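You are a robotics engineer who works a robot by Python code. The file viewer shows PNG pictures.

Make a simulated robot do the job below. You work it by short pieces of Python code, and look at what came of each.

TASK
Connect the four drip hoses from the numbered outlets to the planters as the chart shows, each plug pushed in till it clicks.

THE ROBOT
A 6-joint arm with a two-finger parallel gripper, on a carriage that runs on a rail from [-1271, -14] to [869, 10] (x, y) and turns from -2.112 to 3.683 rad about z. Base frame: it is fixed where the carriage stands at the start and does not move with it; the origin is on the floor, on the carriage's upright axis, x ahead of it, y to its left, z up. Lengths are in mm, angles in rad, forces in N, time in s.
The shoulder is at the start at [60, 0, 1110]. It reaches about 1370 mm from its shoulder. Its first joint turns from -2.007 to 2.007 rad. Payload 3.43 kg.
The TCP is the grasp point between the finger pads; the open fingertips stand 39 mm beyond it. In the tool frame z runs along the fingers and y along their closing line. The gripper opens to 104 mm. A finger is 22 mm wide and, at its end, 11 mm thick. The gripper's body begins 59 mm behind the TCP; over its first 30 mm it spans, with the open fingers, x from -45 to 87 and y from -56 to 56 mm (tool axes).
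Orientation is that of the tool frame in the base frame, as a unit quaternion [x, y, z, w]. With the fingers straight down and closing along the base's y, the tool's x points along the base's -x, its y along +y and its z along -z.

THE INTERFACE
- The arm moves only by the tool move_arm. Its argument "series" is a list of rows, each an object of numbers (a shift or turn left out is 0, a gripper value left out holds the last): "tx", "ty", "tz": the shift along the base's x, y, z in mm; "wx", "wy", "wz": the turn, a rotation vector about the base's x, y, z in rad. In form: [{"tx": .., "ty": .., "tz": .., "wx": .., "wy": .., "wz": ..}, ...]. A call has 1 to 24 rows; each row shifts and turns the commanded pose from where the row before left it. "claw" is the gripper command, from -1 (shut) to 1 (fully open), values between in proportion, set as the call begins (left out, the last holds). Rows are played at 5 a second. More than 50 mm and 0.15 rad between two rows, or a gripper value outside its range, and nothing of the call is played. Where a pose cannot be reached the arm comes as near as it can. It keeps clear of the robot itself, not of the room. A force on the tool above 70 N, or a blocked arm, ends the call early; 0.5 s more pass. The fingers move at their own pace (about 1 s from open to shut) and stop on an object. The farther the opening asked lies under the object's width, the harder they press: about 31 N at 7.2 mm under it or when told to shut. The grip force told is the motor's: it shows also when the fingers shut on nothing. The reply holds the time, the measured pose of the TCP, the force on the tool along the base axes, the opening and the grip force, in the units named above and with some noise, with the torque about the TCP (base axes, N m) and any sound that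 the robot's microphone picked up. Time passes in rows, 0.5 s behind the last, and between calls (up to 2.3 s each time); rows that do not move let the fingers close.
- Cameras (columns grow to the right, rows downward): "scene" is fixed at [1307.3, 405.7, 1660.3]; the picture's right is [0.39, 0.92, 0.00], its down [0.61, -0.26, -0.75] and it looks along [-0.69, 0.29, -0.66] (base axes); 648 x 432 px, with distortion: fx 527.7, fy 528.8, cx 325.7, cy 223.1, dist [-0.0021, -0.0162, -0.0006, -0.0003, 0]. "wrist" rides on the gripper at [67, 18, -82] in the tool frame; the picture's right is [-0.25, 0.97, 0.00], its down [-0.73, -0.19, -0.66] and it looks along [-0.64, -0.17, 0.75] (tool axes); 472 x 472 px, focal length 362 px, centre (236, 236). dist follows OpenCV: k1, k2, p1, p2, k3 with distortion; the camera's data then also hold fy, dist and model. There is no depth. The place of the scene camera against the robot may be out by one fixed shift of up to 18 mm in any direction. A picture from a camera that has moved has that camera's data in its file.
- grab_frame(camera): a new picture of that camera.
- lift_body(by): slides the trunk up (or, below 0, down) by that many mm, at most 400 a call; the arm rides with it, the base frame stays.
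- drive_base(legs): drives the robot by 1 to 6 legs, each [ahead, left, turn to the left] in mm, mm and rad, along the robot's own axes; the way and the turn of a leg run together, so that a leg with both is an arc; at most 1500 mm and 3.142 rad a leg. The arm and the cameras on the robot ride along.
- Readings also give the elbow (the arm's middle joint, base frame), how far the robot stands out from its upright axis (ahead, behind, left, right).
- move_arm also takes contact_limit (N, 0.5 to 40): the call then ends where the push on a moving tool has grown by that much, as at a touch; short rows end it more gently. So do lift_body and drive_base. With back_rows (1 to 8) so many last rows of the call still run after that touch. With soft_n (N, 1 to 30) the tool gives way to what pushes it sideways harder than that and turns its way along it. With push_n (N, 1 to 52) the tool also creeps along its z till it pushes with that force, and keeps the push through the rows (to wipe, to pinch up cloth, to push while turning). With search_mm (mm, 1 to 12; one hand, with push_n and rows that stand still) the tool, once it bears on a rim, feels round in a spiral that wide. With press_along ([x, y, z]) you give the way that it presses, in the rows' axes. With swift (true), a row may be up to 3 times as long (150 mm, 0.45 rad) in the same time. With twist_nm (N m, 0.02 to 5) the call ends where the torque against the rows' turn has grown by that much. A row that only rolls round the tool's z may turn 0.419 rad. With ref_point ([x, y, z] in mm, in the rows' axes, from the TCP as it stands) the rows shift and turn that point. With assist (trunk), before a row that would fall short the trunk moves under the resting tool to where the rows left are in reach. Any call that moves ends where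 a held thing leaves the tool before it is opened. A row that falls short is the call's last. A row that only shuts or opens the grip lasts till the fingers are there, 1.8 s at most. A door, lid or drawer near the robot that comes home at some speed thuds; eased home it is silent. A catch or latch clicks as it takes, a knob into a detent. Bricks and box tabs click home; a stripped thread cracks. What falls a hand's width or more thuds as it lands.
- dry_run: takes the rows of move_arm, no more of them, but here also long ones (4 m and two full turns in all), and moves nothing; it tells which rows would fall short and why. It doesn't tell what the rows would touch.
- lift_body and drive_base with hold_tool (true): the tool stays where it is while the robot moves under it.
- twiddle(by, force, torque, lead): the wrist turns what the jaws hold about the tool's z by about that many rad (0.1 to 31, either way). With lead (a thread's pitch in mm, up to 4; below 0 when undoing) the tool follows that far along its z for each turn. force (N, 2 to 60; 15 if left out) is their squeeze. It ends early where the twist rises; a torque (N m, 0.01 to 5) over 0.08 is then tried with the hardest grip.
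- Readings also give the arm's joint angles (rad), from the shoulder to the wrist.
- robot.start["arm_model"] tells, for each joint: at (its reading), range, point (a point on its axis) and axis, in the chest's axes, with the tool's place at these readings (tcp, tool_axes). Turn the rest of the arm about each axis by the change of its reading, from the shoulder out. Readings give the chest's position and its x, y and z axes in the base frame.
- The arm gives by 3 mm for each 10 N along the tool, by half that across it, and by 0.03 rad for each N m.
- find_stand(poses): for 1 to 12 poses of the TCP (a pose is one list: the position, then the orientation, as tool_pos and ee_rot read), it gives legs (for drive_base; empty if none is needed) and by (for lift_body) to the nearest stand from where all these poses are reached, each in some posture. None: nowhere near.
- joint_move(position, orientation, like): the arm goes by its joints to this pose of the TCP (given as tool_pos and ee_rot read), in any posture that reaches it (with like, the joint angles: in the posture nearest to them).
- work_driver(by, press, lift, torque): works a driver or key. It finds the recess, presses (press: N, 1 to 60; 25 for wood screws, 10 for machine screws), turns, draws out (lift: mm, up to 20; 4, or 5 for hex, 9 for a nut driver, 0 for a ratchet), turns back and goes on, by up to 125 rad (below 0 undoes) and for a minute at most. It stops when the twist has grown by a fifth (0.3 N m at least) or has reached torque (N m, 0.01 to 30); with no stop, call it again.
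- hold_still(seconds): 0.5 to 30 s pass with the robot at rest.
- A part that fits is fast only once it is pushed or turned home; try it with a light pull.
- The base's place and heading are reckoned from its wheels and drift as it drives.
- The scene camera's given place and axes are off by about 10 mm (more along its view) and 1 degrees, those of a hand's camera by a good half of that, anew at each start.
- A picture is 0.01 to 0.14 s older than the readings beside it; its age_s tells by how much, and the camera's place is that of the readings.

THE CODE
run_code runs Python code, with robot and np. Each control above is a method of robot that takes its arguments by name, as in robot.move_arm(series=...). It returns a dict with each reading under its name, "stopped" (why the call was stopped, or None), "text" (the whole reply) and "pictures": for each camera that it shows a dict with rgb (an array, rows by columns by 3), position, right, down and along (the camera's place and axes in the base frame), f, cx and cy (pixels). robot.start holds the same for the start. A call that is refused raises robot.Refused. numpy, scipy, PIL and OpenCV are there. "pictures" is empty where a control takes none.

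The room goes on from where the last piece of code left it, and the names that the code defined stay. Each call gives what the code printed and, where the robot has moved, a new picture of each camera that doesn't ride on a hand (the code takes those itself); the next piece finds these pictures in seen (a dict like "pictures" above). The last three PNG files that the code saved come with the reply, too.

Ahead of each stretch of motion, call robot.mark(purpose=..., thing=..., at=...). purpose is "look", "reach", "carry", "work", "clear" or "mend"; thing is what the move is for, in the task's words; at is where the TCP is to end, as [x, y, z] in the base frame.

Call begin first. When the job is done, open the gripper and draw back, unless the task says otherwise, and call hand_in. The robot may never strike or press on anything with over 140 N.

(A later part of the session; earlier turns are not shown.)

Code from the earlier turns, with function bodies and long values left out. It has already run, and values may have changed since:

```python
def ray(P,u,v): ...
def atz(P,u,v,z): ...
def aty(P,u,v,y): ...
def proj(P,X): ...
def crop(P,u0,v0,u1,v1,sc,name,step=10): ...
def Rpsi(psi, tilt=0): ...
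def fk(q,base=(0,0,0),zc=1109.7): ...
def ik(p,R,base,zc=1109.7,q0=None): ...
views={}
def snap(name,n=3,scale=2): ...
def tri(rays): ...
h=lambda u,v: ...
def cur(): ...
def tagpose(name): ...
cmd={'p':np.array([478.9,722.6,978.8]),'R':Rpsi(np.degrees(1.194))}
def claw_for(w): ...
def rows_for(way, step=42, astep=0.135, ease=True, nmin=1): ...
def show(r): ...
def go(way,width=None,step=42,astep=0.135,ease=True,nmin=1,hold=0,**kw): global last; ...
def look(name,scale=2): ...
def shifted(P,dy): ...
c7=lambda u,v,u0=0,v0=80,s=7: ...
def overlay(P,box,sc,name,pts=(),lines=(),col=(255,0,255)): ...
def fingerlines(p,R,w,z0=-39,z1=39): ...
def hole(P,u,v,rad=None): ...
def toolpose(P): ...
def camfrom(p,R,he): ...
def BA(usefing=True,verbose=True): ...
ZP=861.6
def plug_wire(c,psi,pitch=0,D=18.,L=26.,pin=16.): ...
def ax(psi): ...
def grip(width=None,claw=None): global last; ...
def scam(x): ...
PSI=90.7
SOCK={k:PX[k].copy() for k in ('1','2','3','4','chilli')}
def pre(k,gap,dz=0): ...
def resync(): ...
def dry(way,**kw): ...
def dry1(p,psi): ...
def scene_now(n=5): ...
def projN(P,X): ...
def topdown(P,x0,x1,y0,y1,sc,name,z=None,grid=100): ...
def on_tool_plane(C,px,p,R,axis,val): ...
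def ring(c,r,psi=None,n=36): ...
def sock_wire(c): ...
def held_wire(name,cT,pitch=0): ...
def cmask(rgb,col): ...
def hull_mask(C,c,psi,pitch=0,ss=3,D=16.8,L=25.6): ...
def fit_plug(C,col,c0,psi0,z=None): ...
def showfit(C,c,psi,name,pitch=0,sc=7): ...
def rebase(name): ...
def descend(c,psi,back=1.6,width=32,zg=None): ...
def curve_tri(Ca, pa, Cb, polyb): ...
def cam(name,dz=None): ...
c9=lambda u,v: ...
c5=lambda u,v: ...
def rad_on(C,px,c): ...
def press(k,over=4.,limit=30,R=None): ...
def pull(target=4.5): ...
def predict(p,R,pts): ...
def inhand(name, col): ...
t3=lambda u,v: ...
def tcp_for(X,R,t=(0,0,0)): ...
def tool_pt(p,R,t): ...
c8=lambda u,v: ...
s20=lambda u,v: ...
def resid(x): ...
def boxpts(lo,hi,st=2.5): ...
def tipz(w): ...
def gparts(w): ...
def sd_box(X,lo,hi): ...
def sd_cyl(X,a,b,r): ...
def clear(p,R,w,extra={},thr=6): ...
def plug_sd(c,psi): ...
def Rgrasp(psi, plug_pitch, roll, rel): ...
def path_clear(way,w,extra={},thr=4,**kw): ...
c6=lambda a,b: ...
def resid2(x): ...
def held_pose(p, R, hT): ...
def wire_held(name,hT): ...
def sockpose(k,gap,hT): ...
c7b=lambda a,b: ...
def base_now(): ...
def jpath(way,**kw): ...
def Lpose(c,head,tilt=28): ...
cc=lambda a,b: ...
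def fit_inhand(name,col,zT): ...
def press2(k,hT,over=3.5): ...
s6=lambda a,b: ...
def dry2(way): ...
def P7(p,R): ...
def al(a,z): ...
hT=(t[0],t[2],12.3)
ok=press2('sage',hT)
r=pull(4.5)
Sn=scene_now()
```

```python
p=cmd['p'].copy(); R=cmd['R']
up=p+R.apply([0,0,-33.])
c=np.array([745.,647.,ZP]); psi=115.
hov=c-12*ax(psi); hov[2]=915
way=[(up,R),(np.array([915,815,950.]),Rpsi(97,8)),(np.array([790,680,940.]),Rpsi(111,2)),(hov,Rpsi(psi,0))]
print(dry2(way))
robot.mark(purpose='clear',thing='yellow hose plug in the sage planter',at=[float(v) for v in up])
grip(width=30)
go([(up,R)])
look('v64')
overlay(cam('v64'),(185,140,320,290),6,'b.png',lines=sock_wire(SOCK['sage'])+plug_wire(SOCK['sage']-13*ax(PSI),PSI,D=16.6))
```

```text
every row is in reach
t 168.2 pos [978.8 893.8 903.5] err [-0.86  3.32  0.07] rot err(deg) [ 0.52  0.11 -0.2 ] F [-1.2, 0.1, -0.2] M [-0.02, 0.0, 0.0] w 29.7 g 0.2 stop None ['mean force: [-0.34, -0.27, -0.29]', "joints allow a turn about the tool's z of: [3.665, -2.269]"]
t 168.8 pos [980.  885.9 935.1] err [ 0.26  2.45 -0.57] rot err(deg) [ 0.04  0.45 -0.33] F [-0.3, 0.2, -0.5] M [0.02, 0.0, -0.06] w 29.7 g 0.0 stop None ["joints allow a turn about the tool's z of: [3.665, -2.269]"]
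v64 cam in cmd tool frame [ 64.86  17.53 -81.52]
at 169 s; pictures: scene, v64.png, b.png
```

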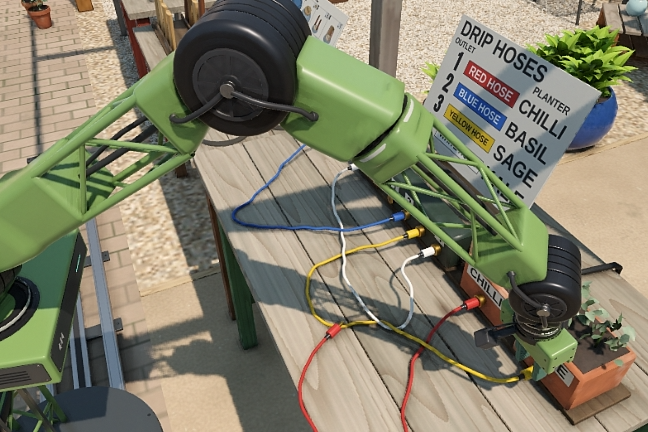

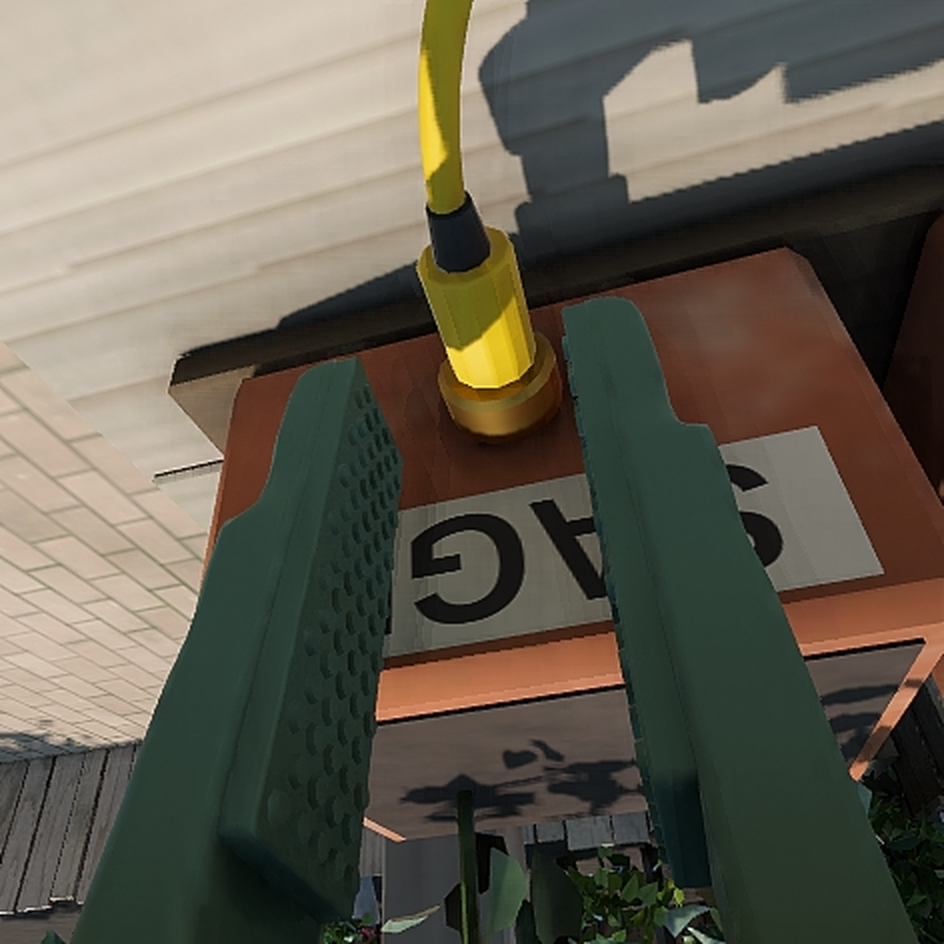

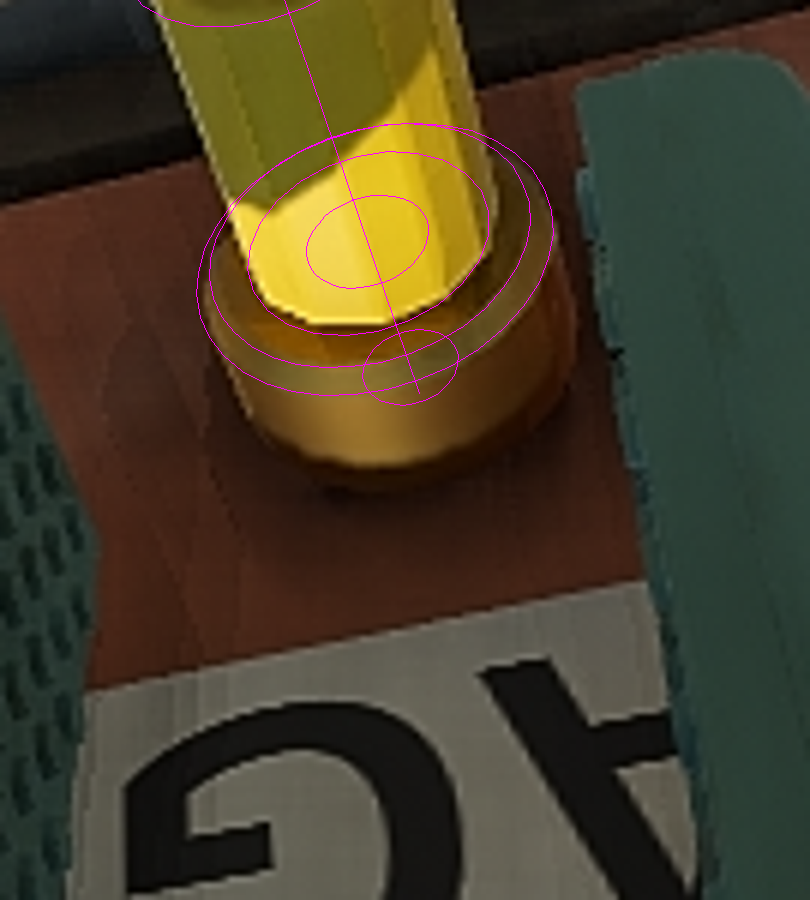

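```python
rebase('v64')
robot.mark(purpose='reach',thing='red hose plug',at=[745.,647.,866.])
go(way[1:],hold=1)
look('v65')
C=cam('v65')
try:
    f=fit_plug(C,'red',(745,647),115); print(f)
    overlay(C,(170,60,320,240),6,'b.png',lines=plug_wire(f[0],f[1],D=17))
except Exception as e: print('err',e)
```

```text
rebase [ 0.08  2.25 -0.39]
t 171.3 pos [749.5 637.  916.1] err [-0.57  0.88  1.1 ] rot err(deg) [-0.17  0.38 -0.09] F [0.3, 1.2, 0.8] M [-0.04, -0.02, -0.01] w 29.7 g 0.1 stop None ["joints allow a turn about the tool's z of: [3.84, -2.094]"]
v65 cam in cmd tool frame [ 66.63  17.36 -81.5 ]
(array([742.98, 644.9 , 861.6 ]), np.float64(114.24789022712459), np.float64(0.055196901864225045))
at 171 s; pictures: scene, v65.png, b.png
```

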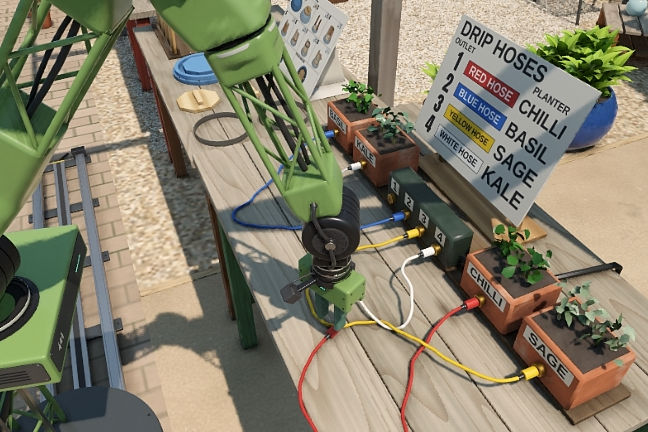

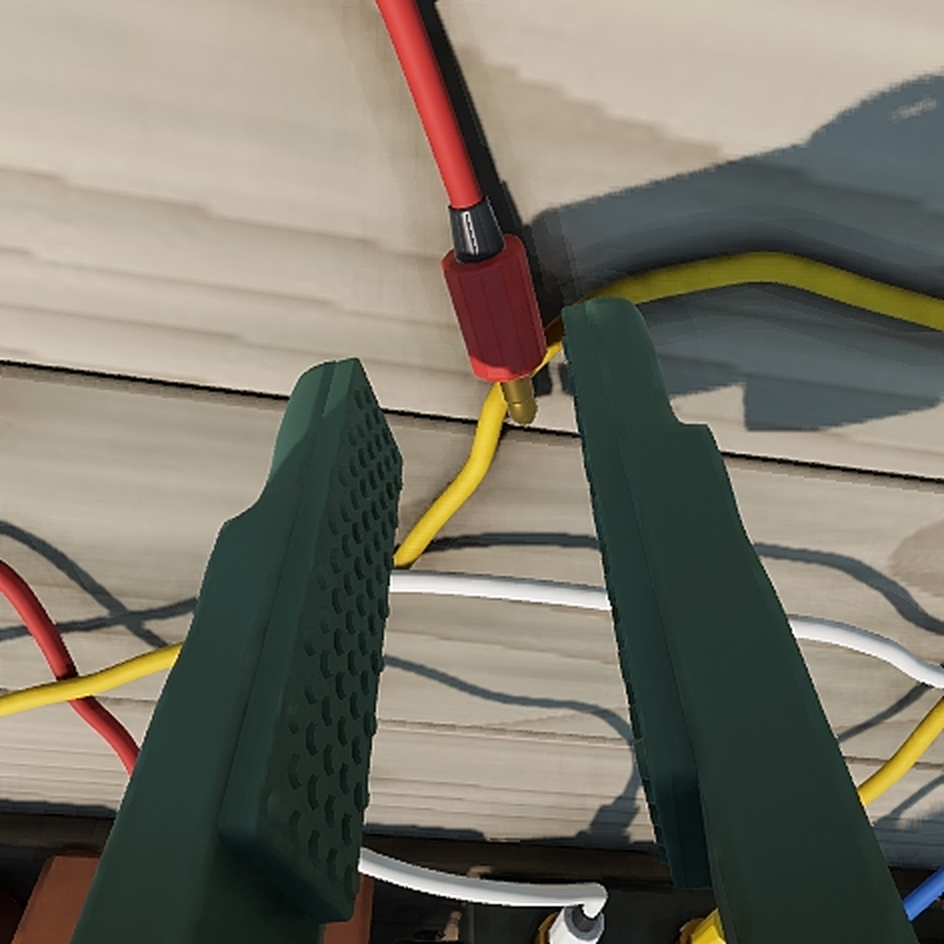

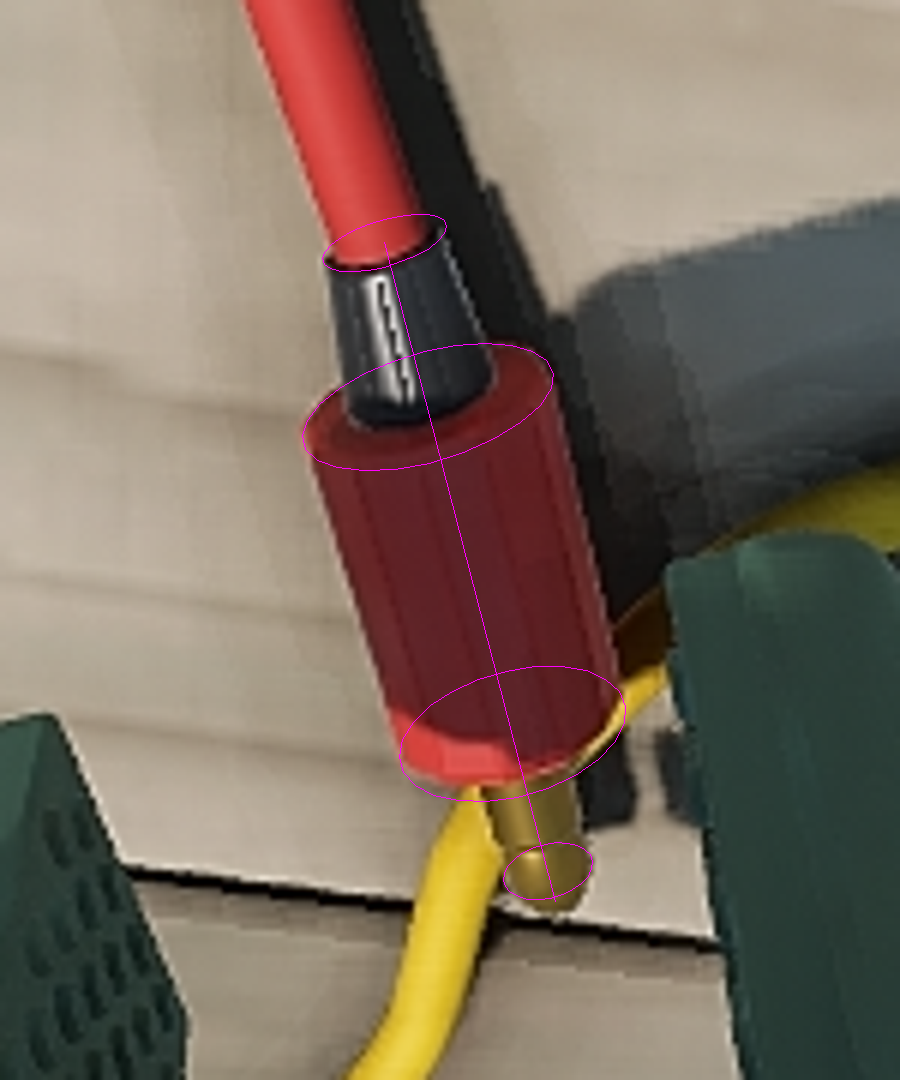

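```python
c,psi=f[0].copy(),f[1]
for uv in [(552,345),(600,297),(660,281),(720,270),(770,265),(850,290),(497,400),(480,465),(440,515)]:
    X=atz(C,*h(*uv),856.6); d=X-c; print(uv,X.round(1),'along %.1f lat %.1f'%(d@ax(psi),d@ax(psi+90)))
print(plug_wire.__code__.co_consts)
from PIL import Image
ims=[]
for pt in (0,4,8):
    cc=c+np.array([0,0,13*np.sin(np.radians(pt))])
    # keep centre on the same sight line
    o=np.array(C['position']) if isinstance(C,dict) else None
    d=(c-o); cc=o+d*(cc[2]-o[2])/d[2]
    overlay(C,(205,90,290,220),5,'t.png',lines=plug_wire(cc,psi,pt,D=16.6,L=25))
    a=Image.open('t.png').copy()
    overlay(Sn,(318,316,350,346),13,'t.png',lines=plug_wire(cc,psi,pt,D=16.6,L=25))
    b=Image.open('t.png').copy()
    ims.append((a,b)); print(pt,cc)
W=Image.new('RGB',(430*3,650+395))
for i,(a,b) in enumerate(ims): W.paste(a,(430*i,0)); W.paste(b,(430*i,652))
W.save('b.png')
```

```text
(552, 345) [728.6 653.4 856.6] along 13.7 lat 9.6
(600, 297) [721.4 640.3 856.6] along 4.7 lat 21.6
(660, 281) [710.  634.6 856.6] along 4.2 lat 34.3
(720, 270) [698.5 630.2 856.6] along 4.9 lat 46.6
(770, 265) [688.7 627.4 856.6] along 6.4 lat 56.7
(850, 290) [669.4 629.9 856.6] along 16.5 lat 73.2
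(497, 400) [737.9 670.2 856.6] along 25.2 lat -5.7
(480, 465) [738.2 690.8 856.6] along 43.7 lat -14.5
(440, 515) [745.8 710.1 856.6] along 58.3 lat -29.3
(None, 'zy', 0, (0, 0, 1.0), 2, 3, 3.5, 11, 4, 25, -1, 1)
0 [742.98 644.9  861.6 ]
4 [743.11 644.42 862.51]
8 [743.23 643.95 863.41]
at 171 s; pictures: t.png, b.png
```

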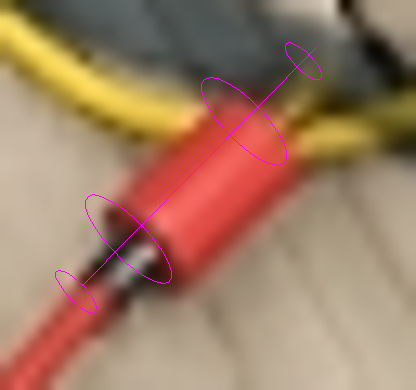

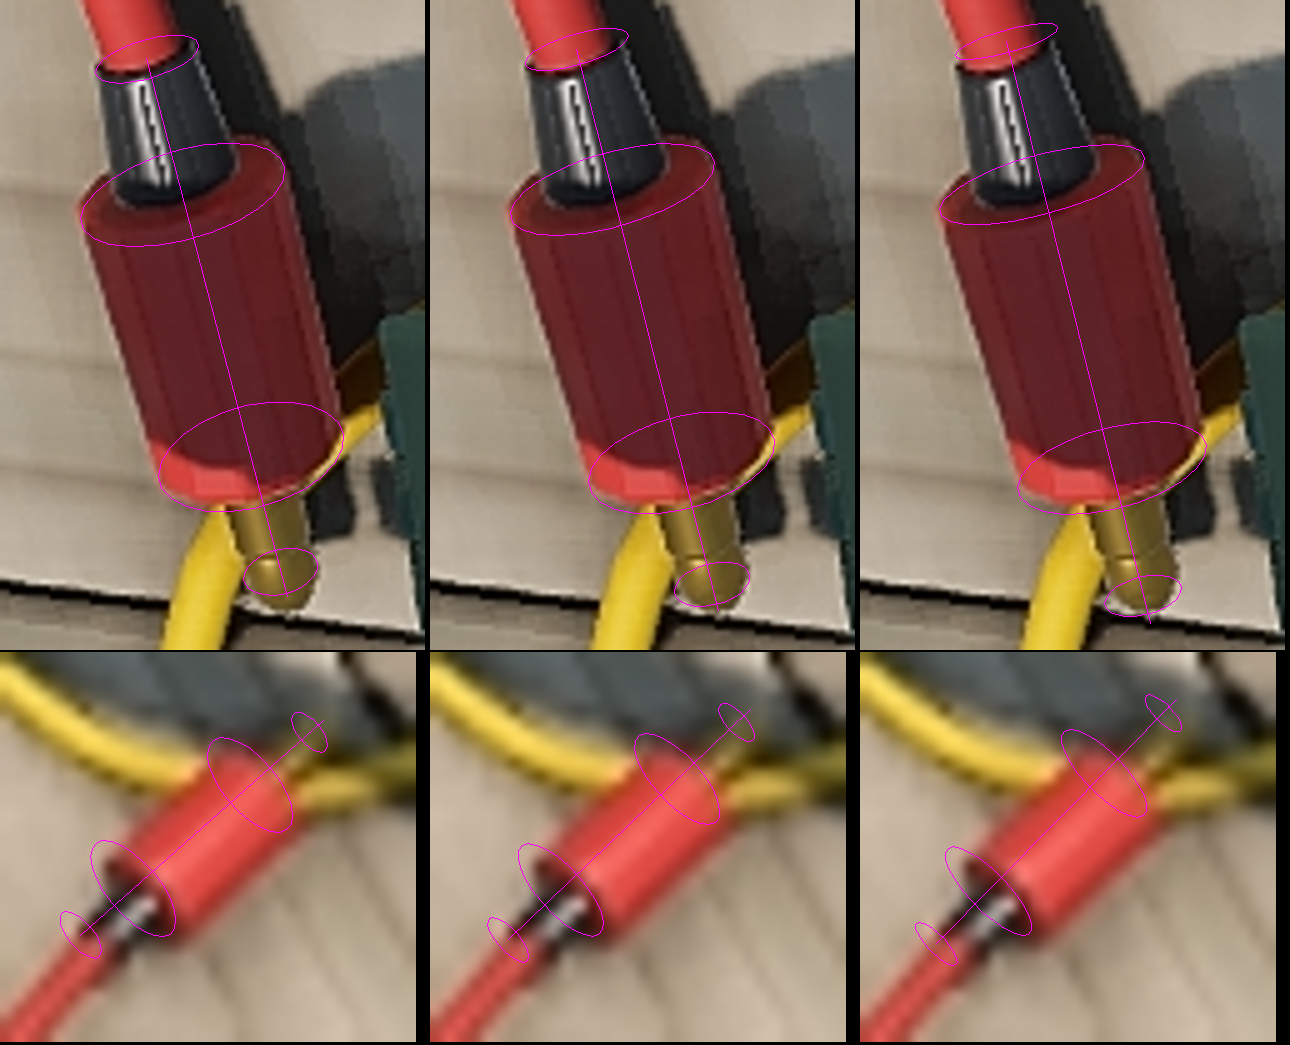

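```python
rebase('v65')
c=np.array([743.1,644.5,862.2]); psi=114.3
Rg=Rpsi(psi,0)
def al(a,z): q=c+a*ax(psi); q[2]=z; return q
g=al(-3.0,865.5)
robot.mark(purpose='reach',thing='red hose plug',at=[float(v) for v in g])
go([(al(-14,884),Rg),(al(-14,868),Rg),(al(-10,865.7),Rg),(g,Rg)],width=24.5,step=14,hold=1)
look('v66')
C=cam('v66'); print(toolpose(views['v66'])[0])
overlay(C,(170,110,320,320),5,'b.png',lines=plug_wire(c,psi,2.5,D=16.6,L=25))
```

```text
rebase [-0.45  0.53  0.24]
t 173.1 pos [743.3 641.1 867.2] err [-1.03 -0.67  1.7 ] rot err(deg) [-0.13  0.22  0.2 ] F [1.5, -0.4, 0.8] M [-0.05, -0.05, 0.0] w 24.4 g 0.1 stop None ["joints allow a turn about the tool's z of: [3.84, -2.094]"]
v66 cam in cmd tool frame [ 66.71  17.65 -82.5 ]
[743.43 641.41 866.53]
at 173 s; pictures: scene, v66.png, b.png
```

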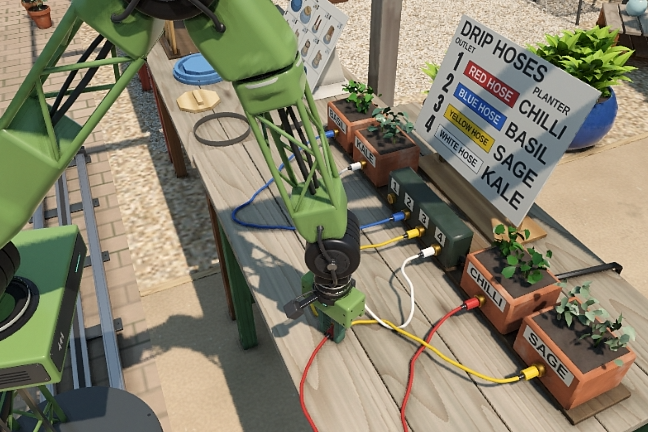

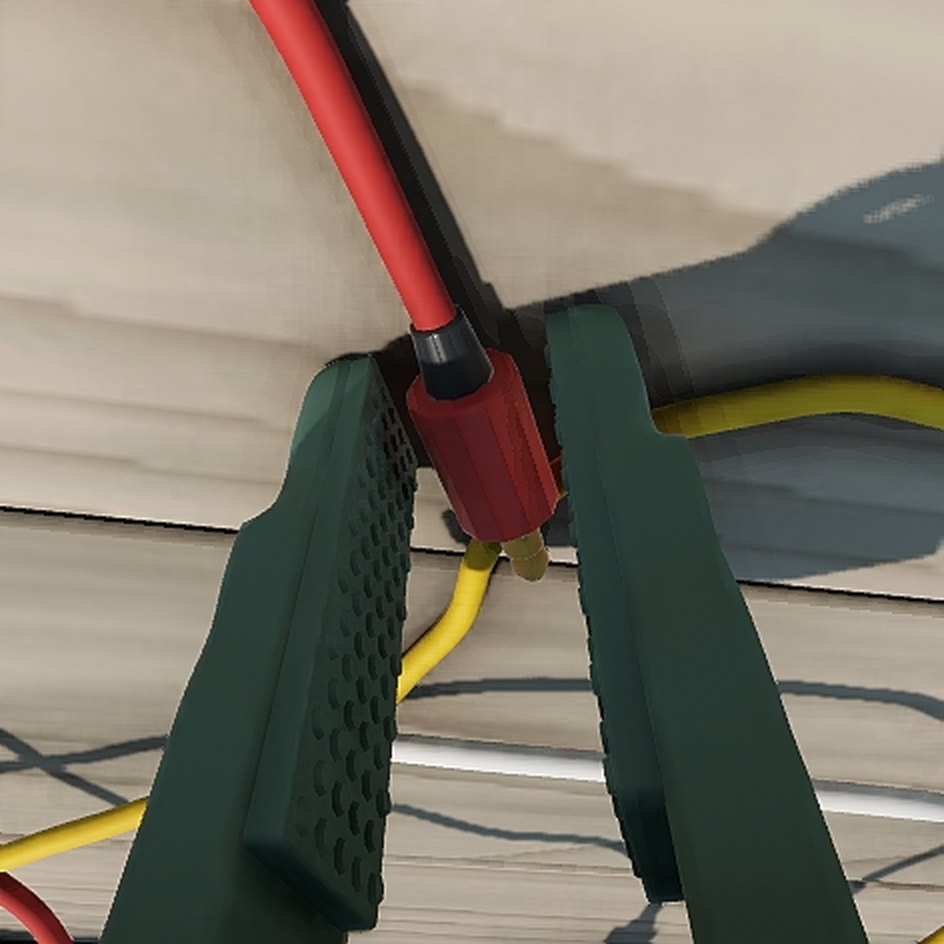

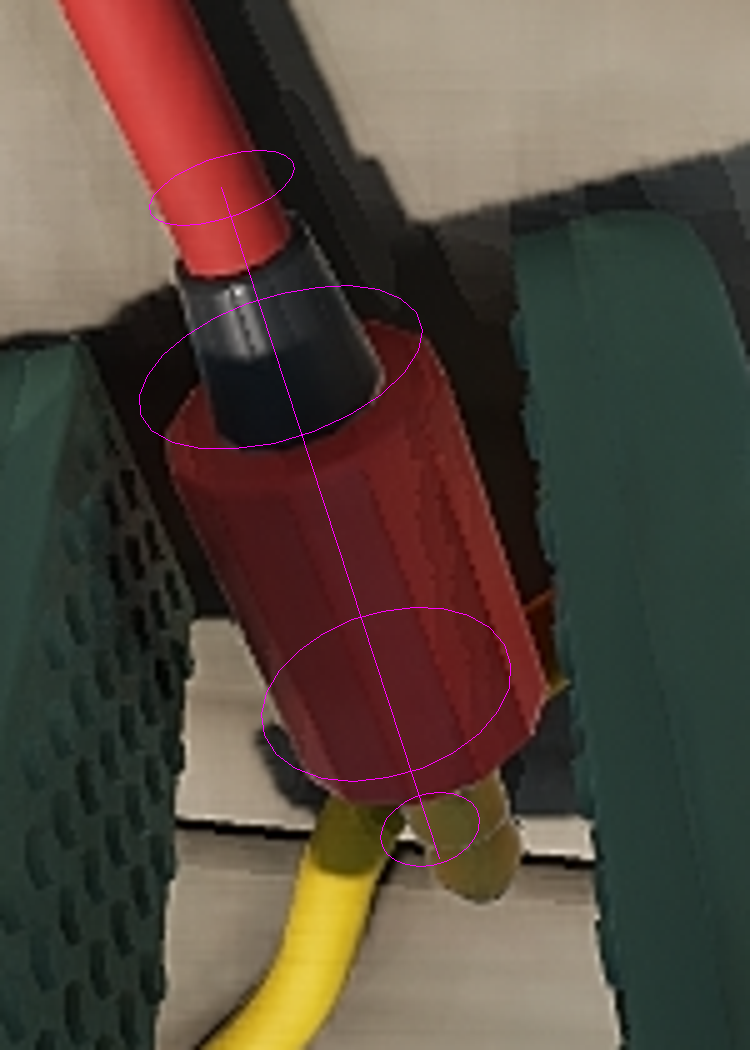

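```python
f=fit_plug(C,'red',(742,647),117); print(f)
p,R=toolpose(views['v66']); print(R.inv().apply(f[0]-tool_pt(p,R,(0,0,0))))
d=1.8*ax(psi)+0.6*ax(psi+90)+np.array([0,0,-1.0])
r=robot.move_arm(series=[dict(tx=float(d[0]),ty=float(d[1]),tz=float(d[2])),dict(tx=0),dict(tx=0),dict(tx=0)],claw=-1)
cmd['p']=cmd['p']+d; last=r
print(r['text'][:260])
look('v67')
p,R=toolpose(views['v67']); print(p, 862.0-p[2])
print(fit_inhand('v67','red',p[2]-862.0))
```

```text
(array([740.52, 647.5 , 861.6 ]), np.float64(117.33823850255426), np.float64(0.05824618701418041))
[-6.77  0.03  4.93]
time_s: 174.0
tool_pos: [743.4, 643.4, 865.4]
ee_rot: [0.841, -0.541, -0.001, 0.002]
contact_force: [0.3, -1.5, 1.7]
mean force: [0.04, -0.49, 0.67]
moment: [-0.01, -0.03, 0.0]
width: 16.8
grip_force: 30.6
joint angles: [0.218, 0.677, 0.0, 2.19, 0.012, 0.279, 
v67 cam in cmd tool frame [ 67.67  17.22 -83.8 ]
[743.21 642.93 865.8 ] -3.8037372582609805
-3.75
at 174 s; pictures: scene, v67.png
```

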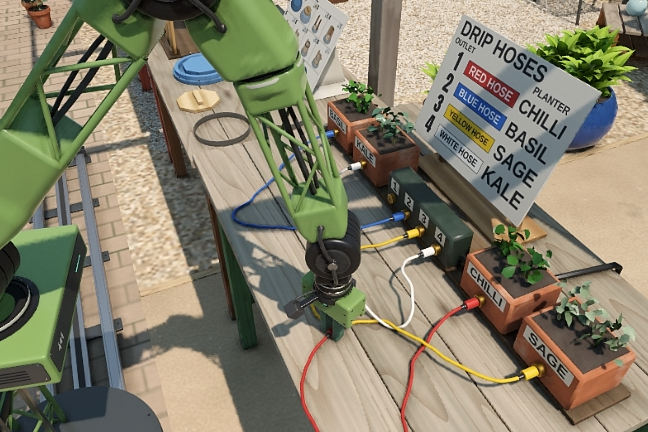

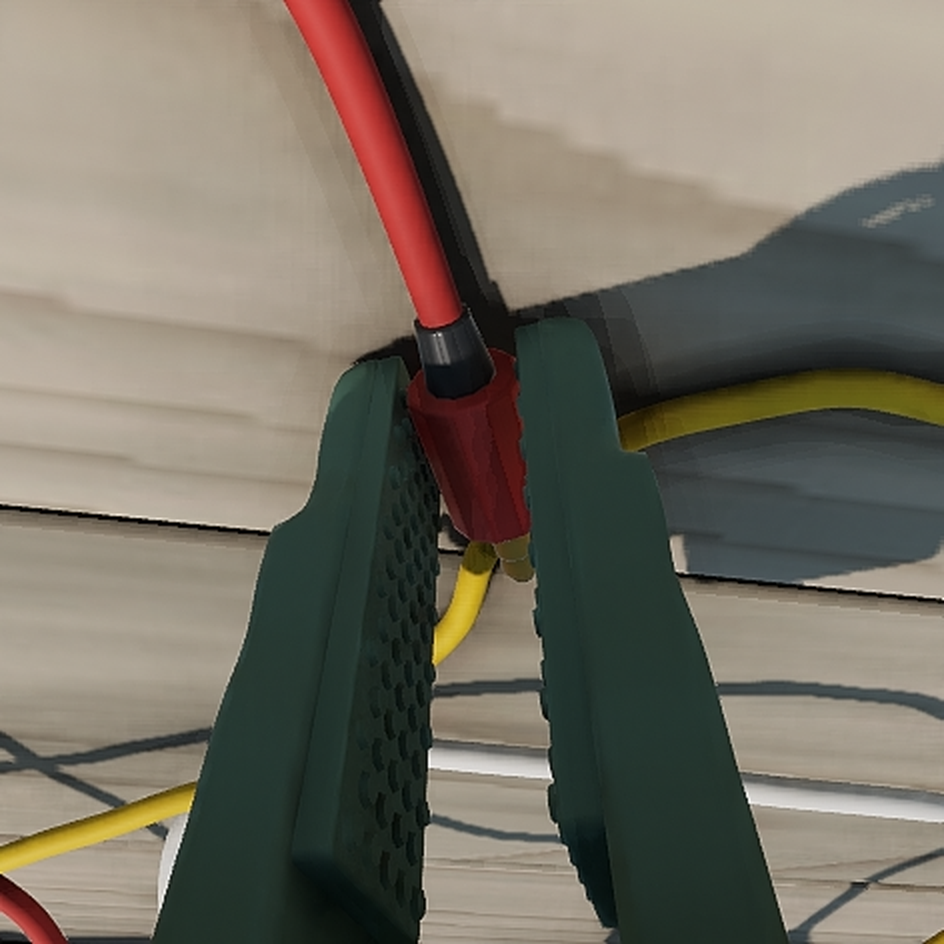

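```python
ims=[]
for H in [(-5.6,3.9,0),(-5.4,3.5,-2.5),(-5.0,3.0,-5)]:
    overlay(cam('v67'),(190,140,280,300),5,'t.png',lines=wire_held('v67',H))
    ims.append(Image.open('t.png').copy())
W=Image.new('RGB',(455*3,800))
for i,a in enumerate(ims): W.paste(a,(455*i,0))
W.save('b.png')
import os; os.remove('t.png')
```

```text
at 174 s; pictures: b.png
```

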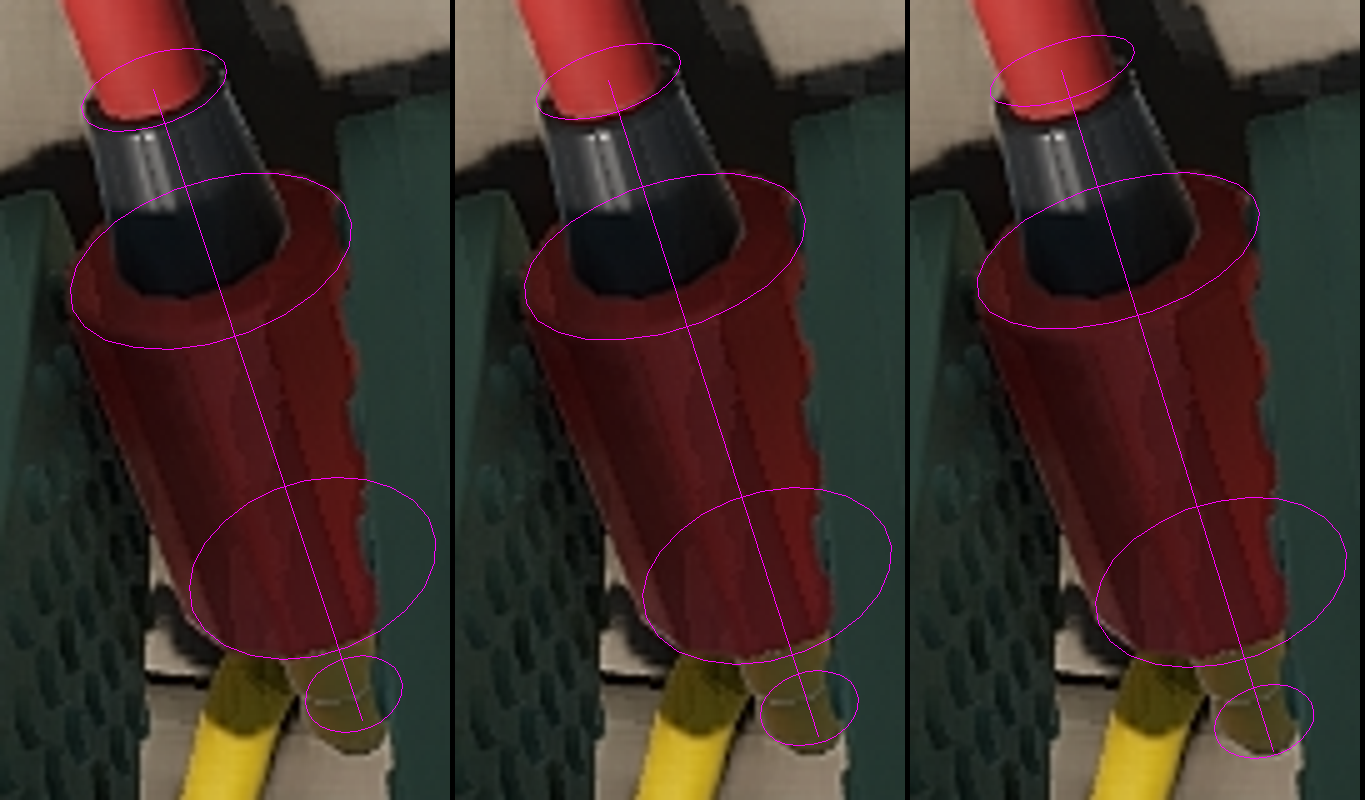

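```python
hT=(-5.4,3.5,-2.3)
Sn=scene_now()
topdown(Sn,300,900,540,960,2,'td.png')
po,Ro=sockpose('1',13,hT); print(po)
for uv in [(790,628),(860,637),(900,660),(940,680),(400,582),(600,598)]:
    print(uv,[atz(cam('v65'),*h(*uv),z).round(0) for z in (857,885)])
```

```text
[476.78 858.37 902.4 ]
(790, 628) [array([629., 741., 857.]), array([656., 708., 885.])]
(860, 637) [array([605., 742., 857.]), array([636., 708., 885.])]
(900, 660) [array([585., 751., 857.]), array([620., 716., 885.])]
(940, 680) [array([564., 760., 857.]), array([604., 723., 885.])]
(400, 582) [array([754., 739., 857.]), array([755., 706., 885.])]
(600, 598) [array([693., 736., 857.]), array([707., 704., 885.])]
at 174 s; pictures: td.png
```

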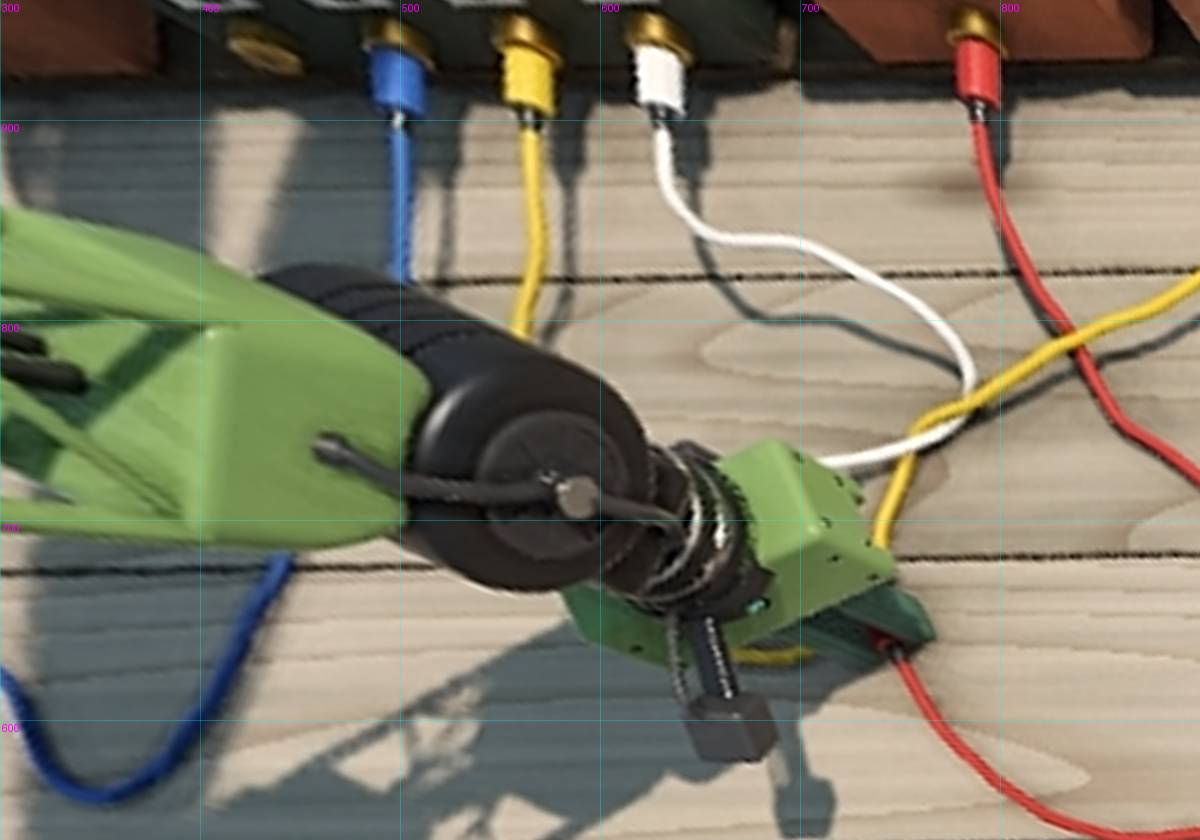

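```python
rebase('v67')
robot.mark(purpose='carry',thing='red hose plug to outlet 1',at=[float(v) for v in po])
p=cmd['p']
way=[(p+np.array([0,-2,35.]),Rpsi(114.3,0)),(np.array([715,655,945.]),Rpsi(116,0)),(np.array([610,705,962.]),Rpsi(116,-1)),(np.array([510,775,950.]),Rpsi(103,-2)),(np.array([480,822,920.]),Rpsi(92.5,-2.3)),(po+np.array([0,-13,2]),Ro),(po,Ro)]
t=dry2(way); print(t)
if 'every row' in t:
    go(way,step=32,hold=1)
    look('v68')
    overlay(cam('v68'),(185,140,320,350),5,'b.png',lines=wire_held('v68',hT)+sock_wire(SOCK['1']))
```

```text
rebase [ 0.17 -0.23  1.3 ]
every row is in reach
t 177.6 pos [477.  858.3 901.2] err [ 0.22 -0.07 -1.2 ] rot err(deg) [0.11 0.42 0.1 ] F [0.6, -0.7, -0.3] M [0.02, 0.0, -0.02] w 16.8 g 31.3 stop None ["joints allow a turn about the tool's z of: [2.967, -2.967]"]
v68 cam in cmd tool frame [ 67.07  16.76 -80.91]
at 178 s; pictures: scene, v68.png, b.png
```

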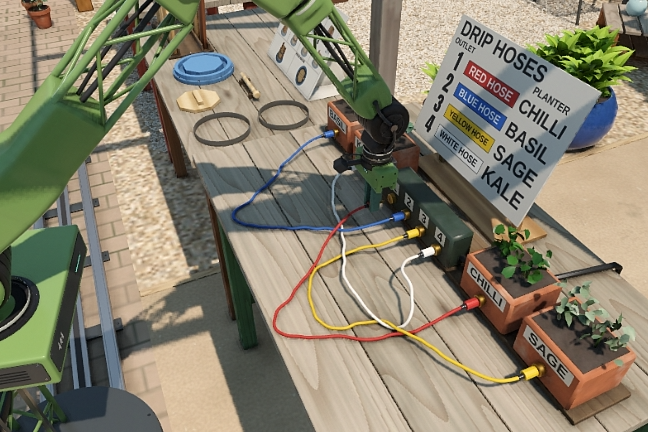

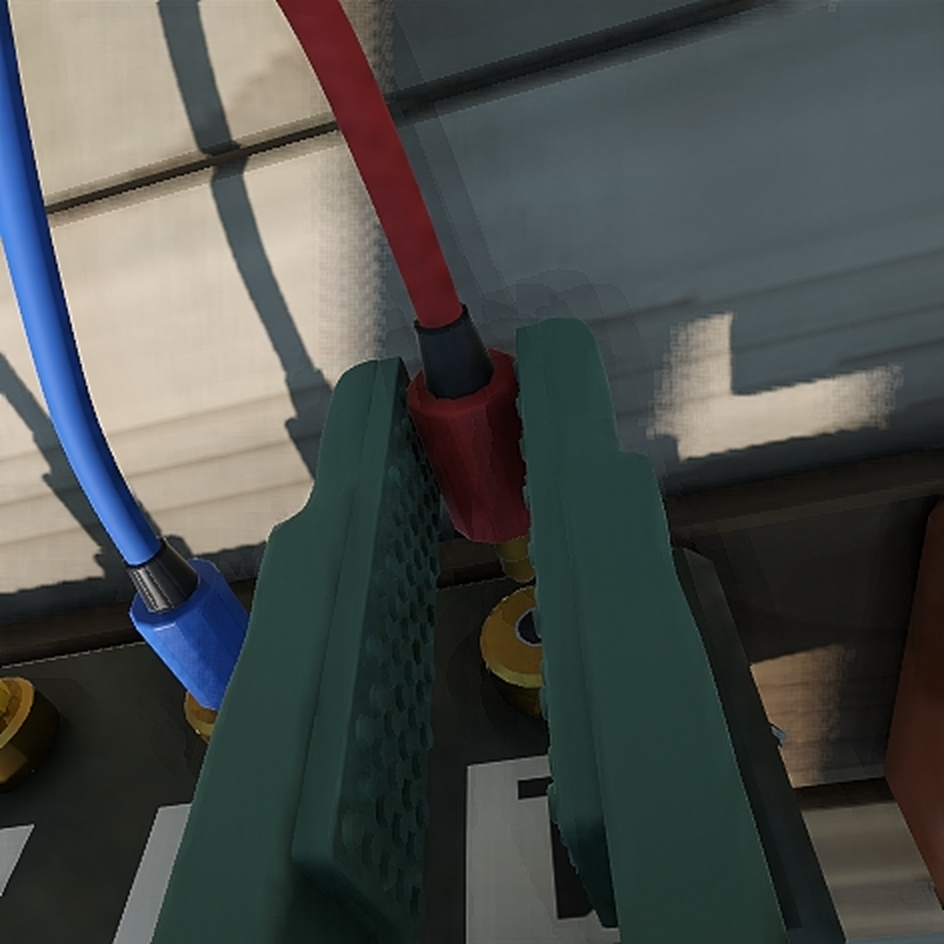

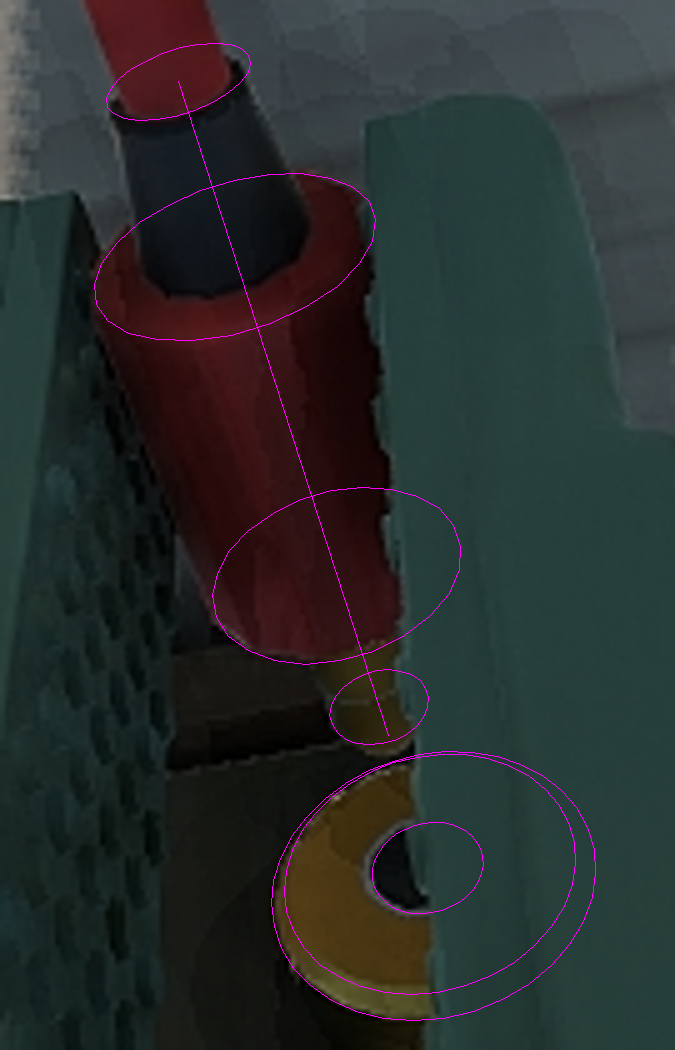

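```python
SOCK['1']=np.array([476.0,905.2,898.4])
rebase('v68'); THING='red hose plug into outlet 1'
ok=press2('1',hT); print(ok)
look('v69')
overlay(cam('v69'),(185,140,320,350),5,'b.png',lines=wire_held('v69',hT)+sock_wire(SOCK['1']))
```

```text
rebase [ 0.14 -0.01 -1.15]
t 180.2 pos [476.1 887.9 901.1] err [-0.07 -3.11 -1.  ] rot err(deg) [-0.29  0.34  0.1 ] F [2.7, -9.2, 1.0] M [-0.11, -0.03, -0.05] w 16.8 g 31.1 stop None ['mean force: [1.6, -9.37, 1.62]', "joints allow a turn about the tool's z of: [2.967, -2.967]", 'heard: snap']
True
v69 cam in cmd tool frame [ 69.37  17.18 -82.48]
at 180 s; pictures: scene, v69.png, b.png
```

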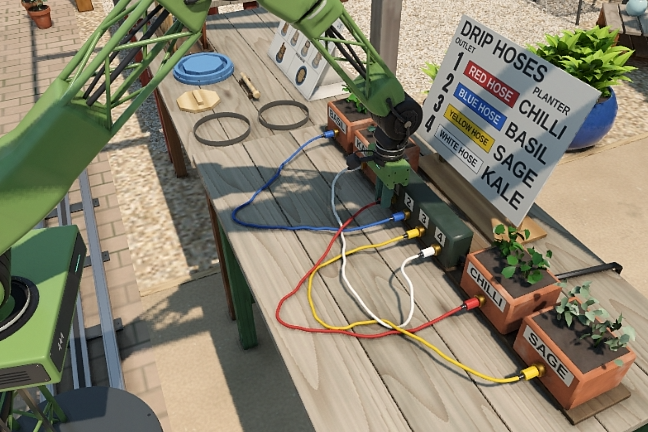

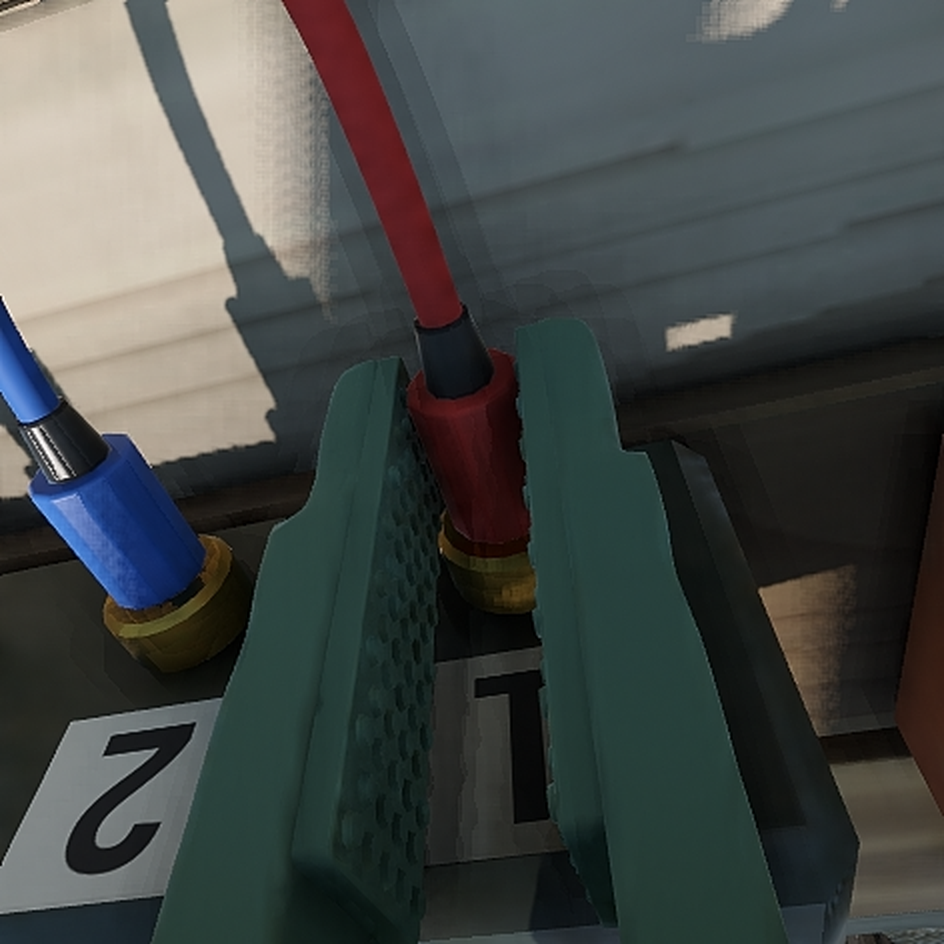

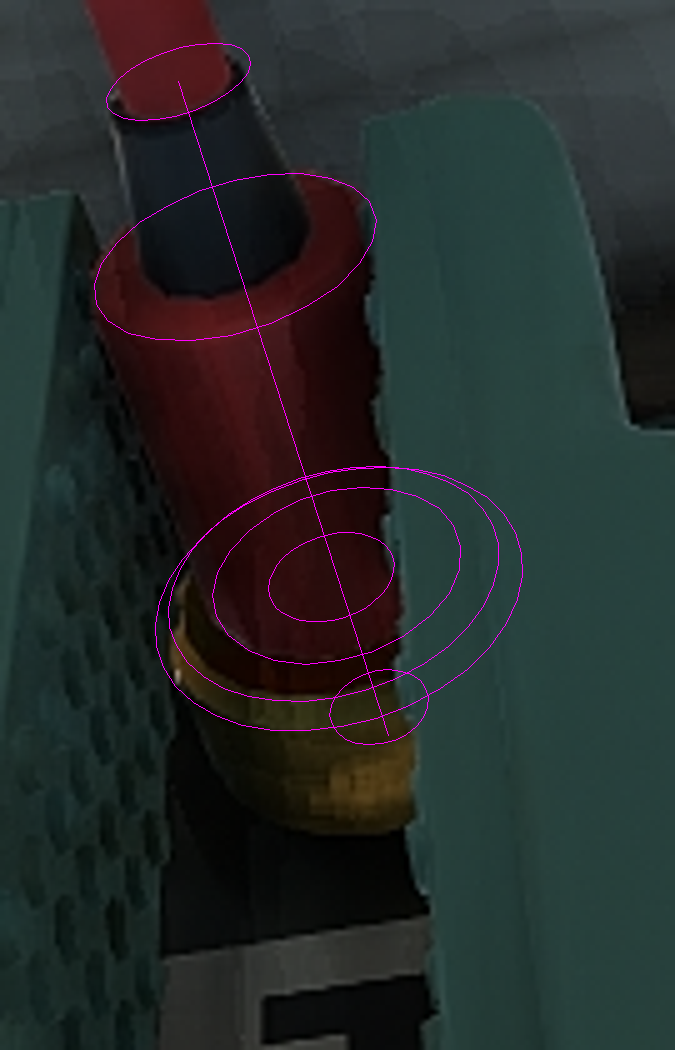

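```python
robot.mark(purpose='work',thing='red hose plug in outlet 1: light pull check',at=[float(v) for v in cmd['p']+np.array([0,-6,0])])
r=pull(4.5); print(r, cmd['p'])
look('v70')
overlay(cam('v70'),(185,140,320,350),5,'b.png',lines=wire_held('v70',hT)+sock_wire(SOCK['1']))
```

```text
t 181.1 pos [476.1 887.8 900.8] err [-0.13  1.23 -1.3 ] rot err(deg) [ 0.43  0.26 -0.06] F [3.2, 7.9, 0.5] M [0.19, -0.05, -0.1] w 16.8 g 30.4 stop None ['mean force: [2.53, 7.61, 0.11]', "joints allow a turn about the tool's z of: [2.967, -2.967]"]
7.9 [476.23 886.57 902.1 ]
v70 cam in cmd tool frame [ 66.29  16.2  -81.2 ]
at 181 s; pictures: scene, v70.png, b.png
```

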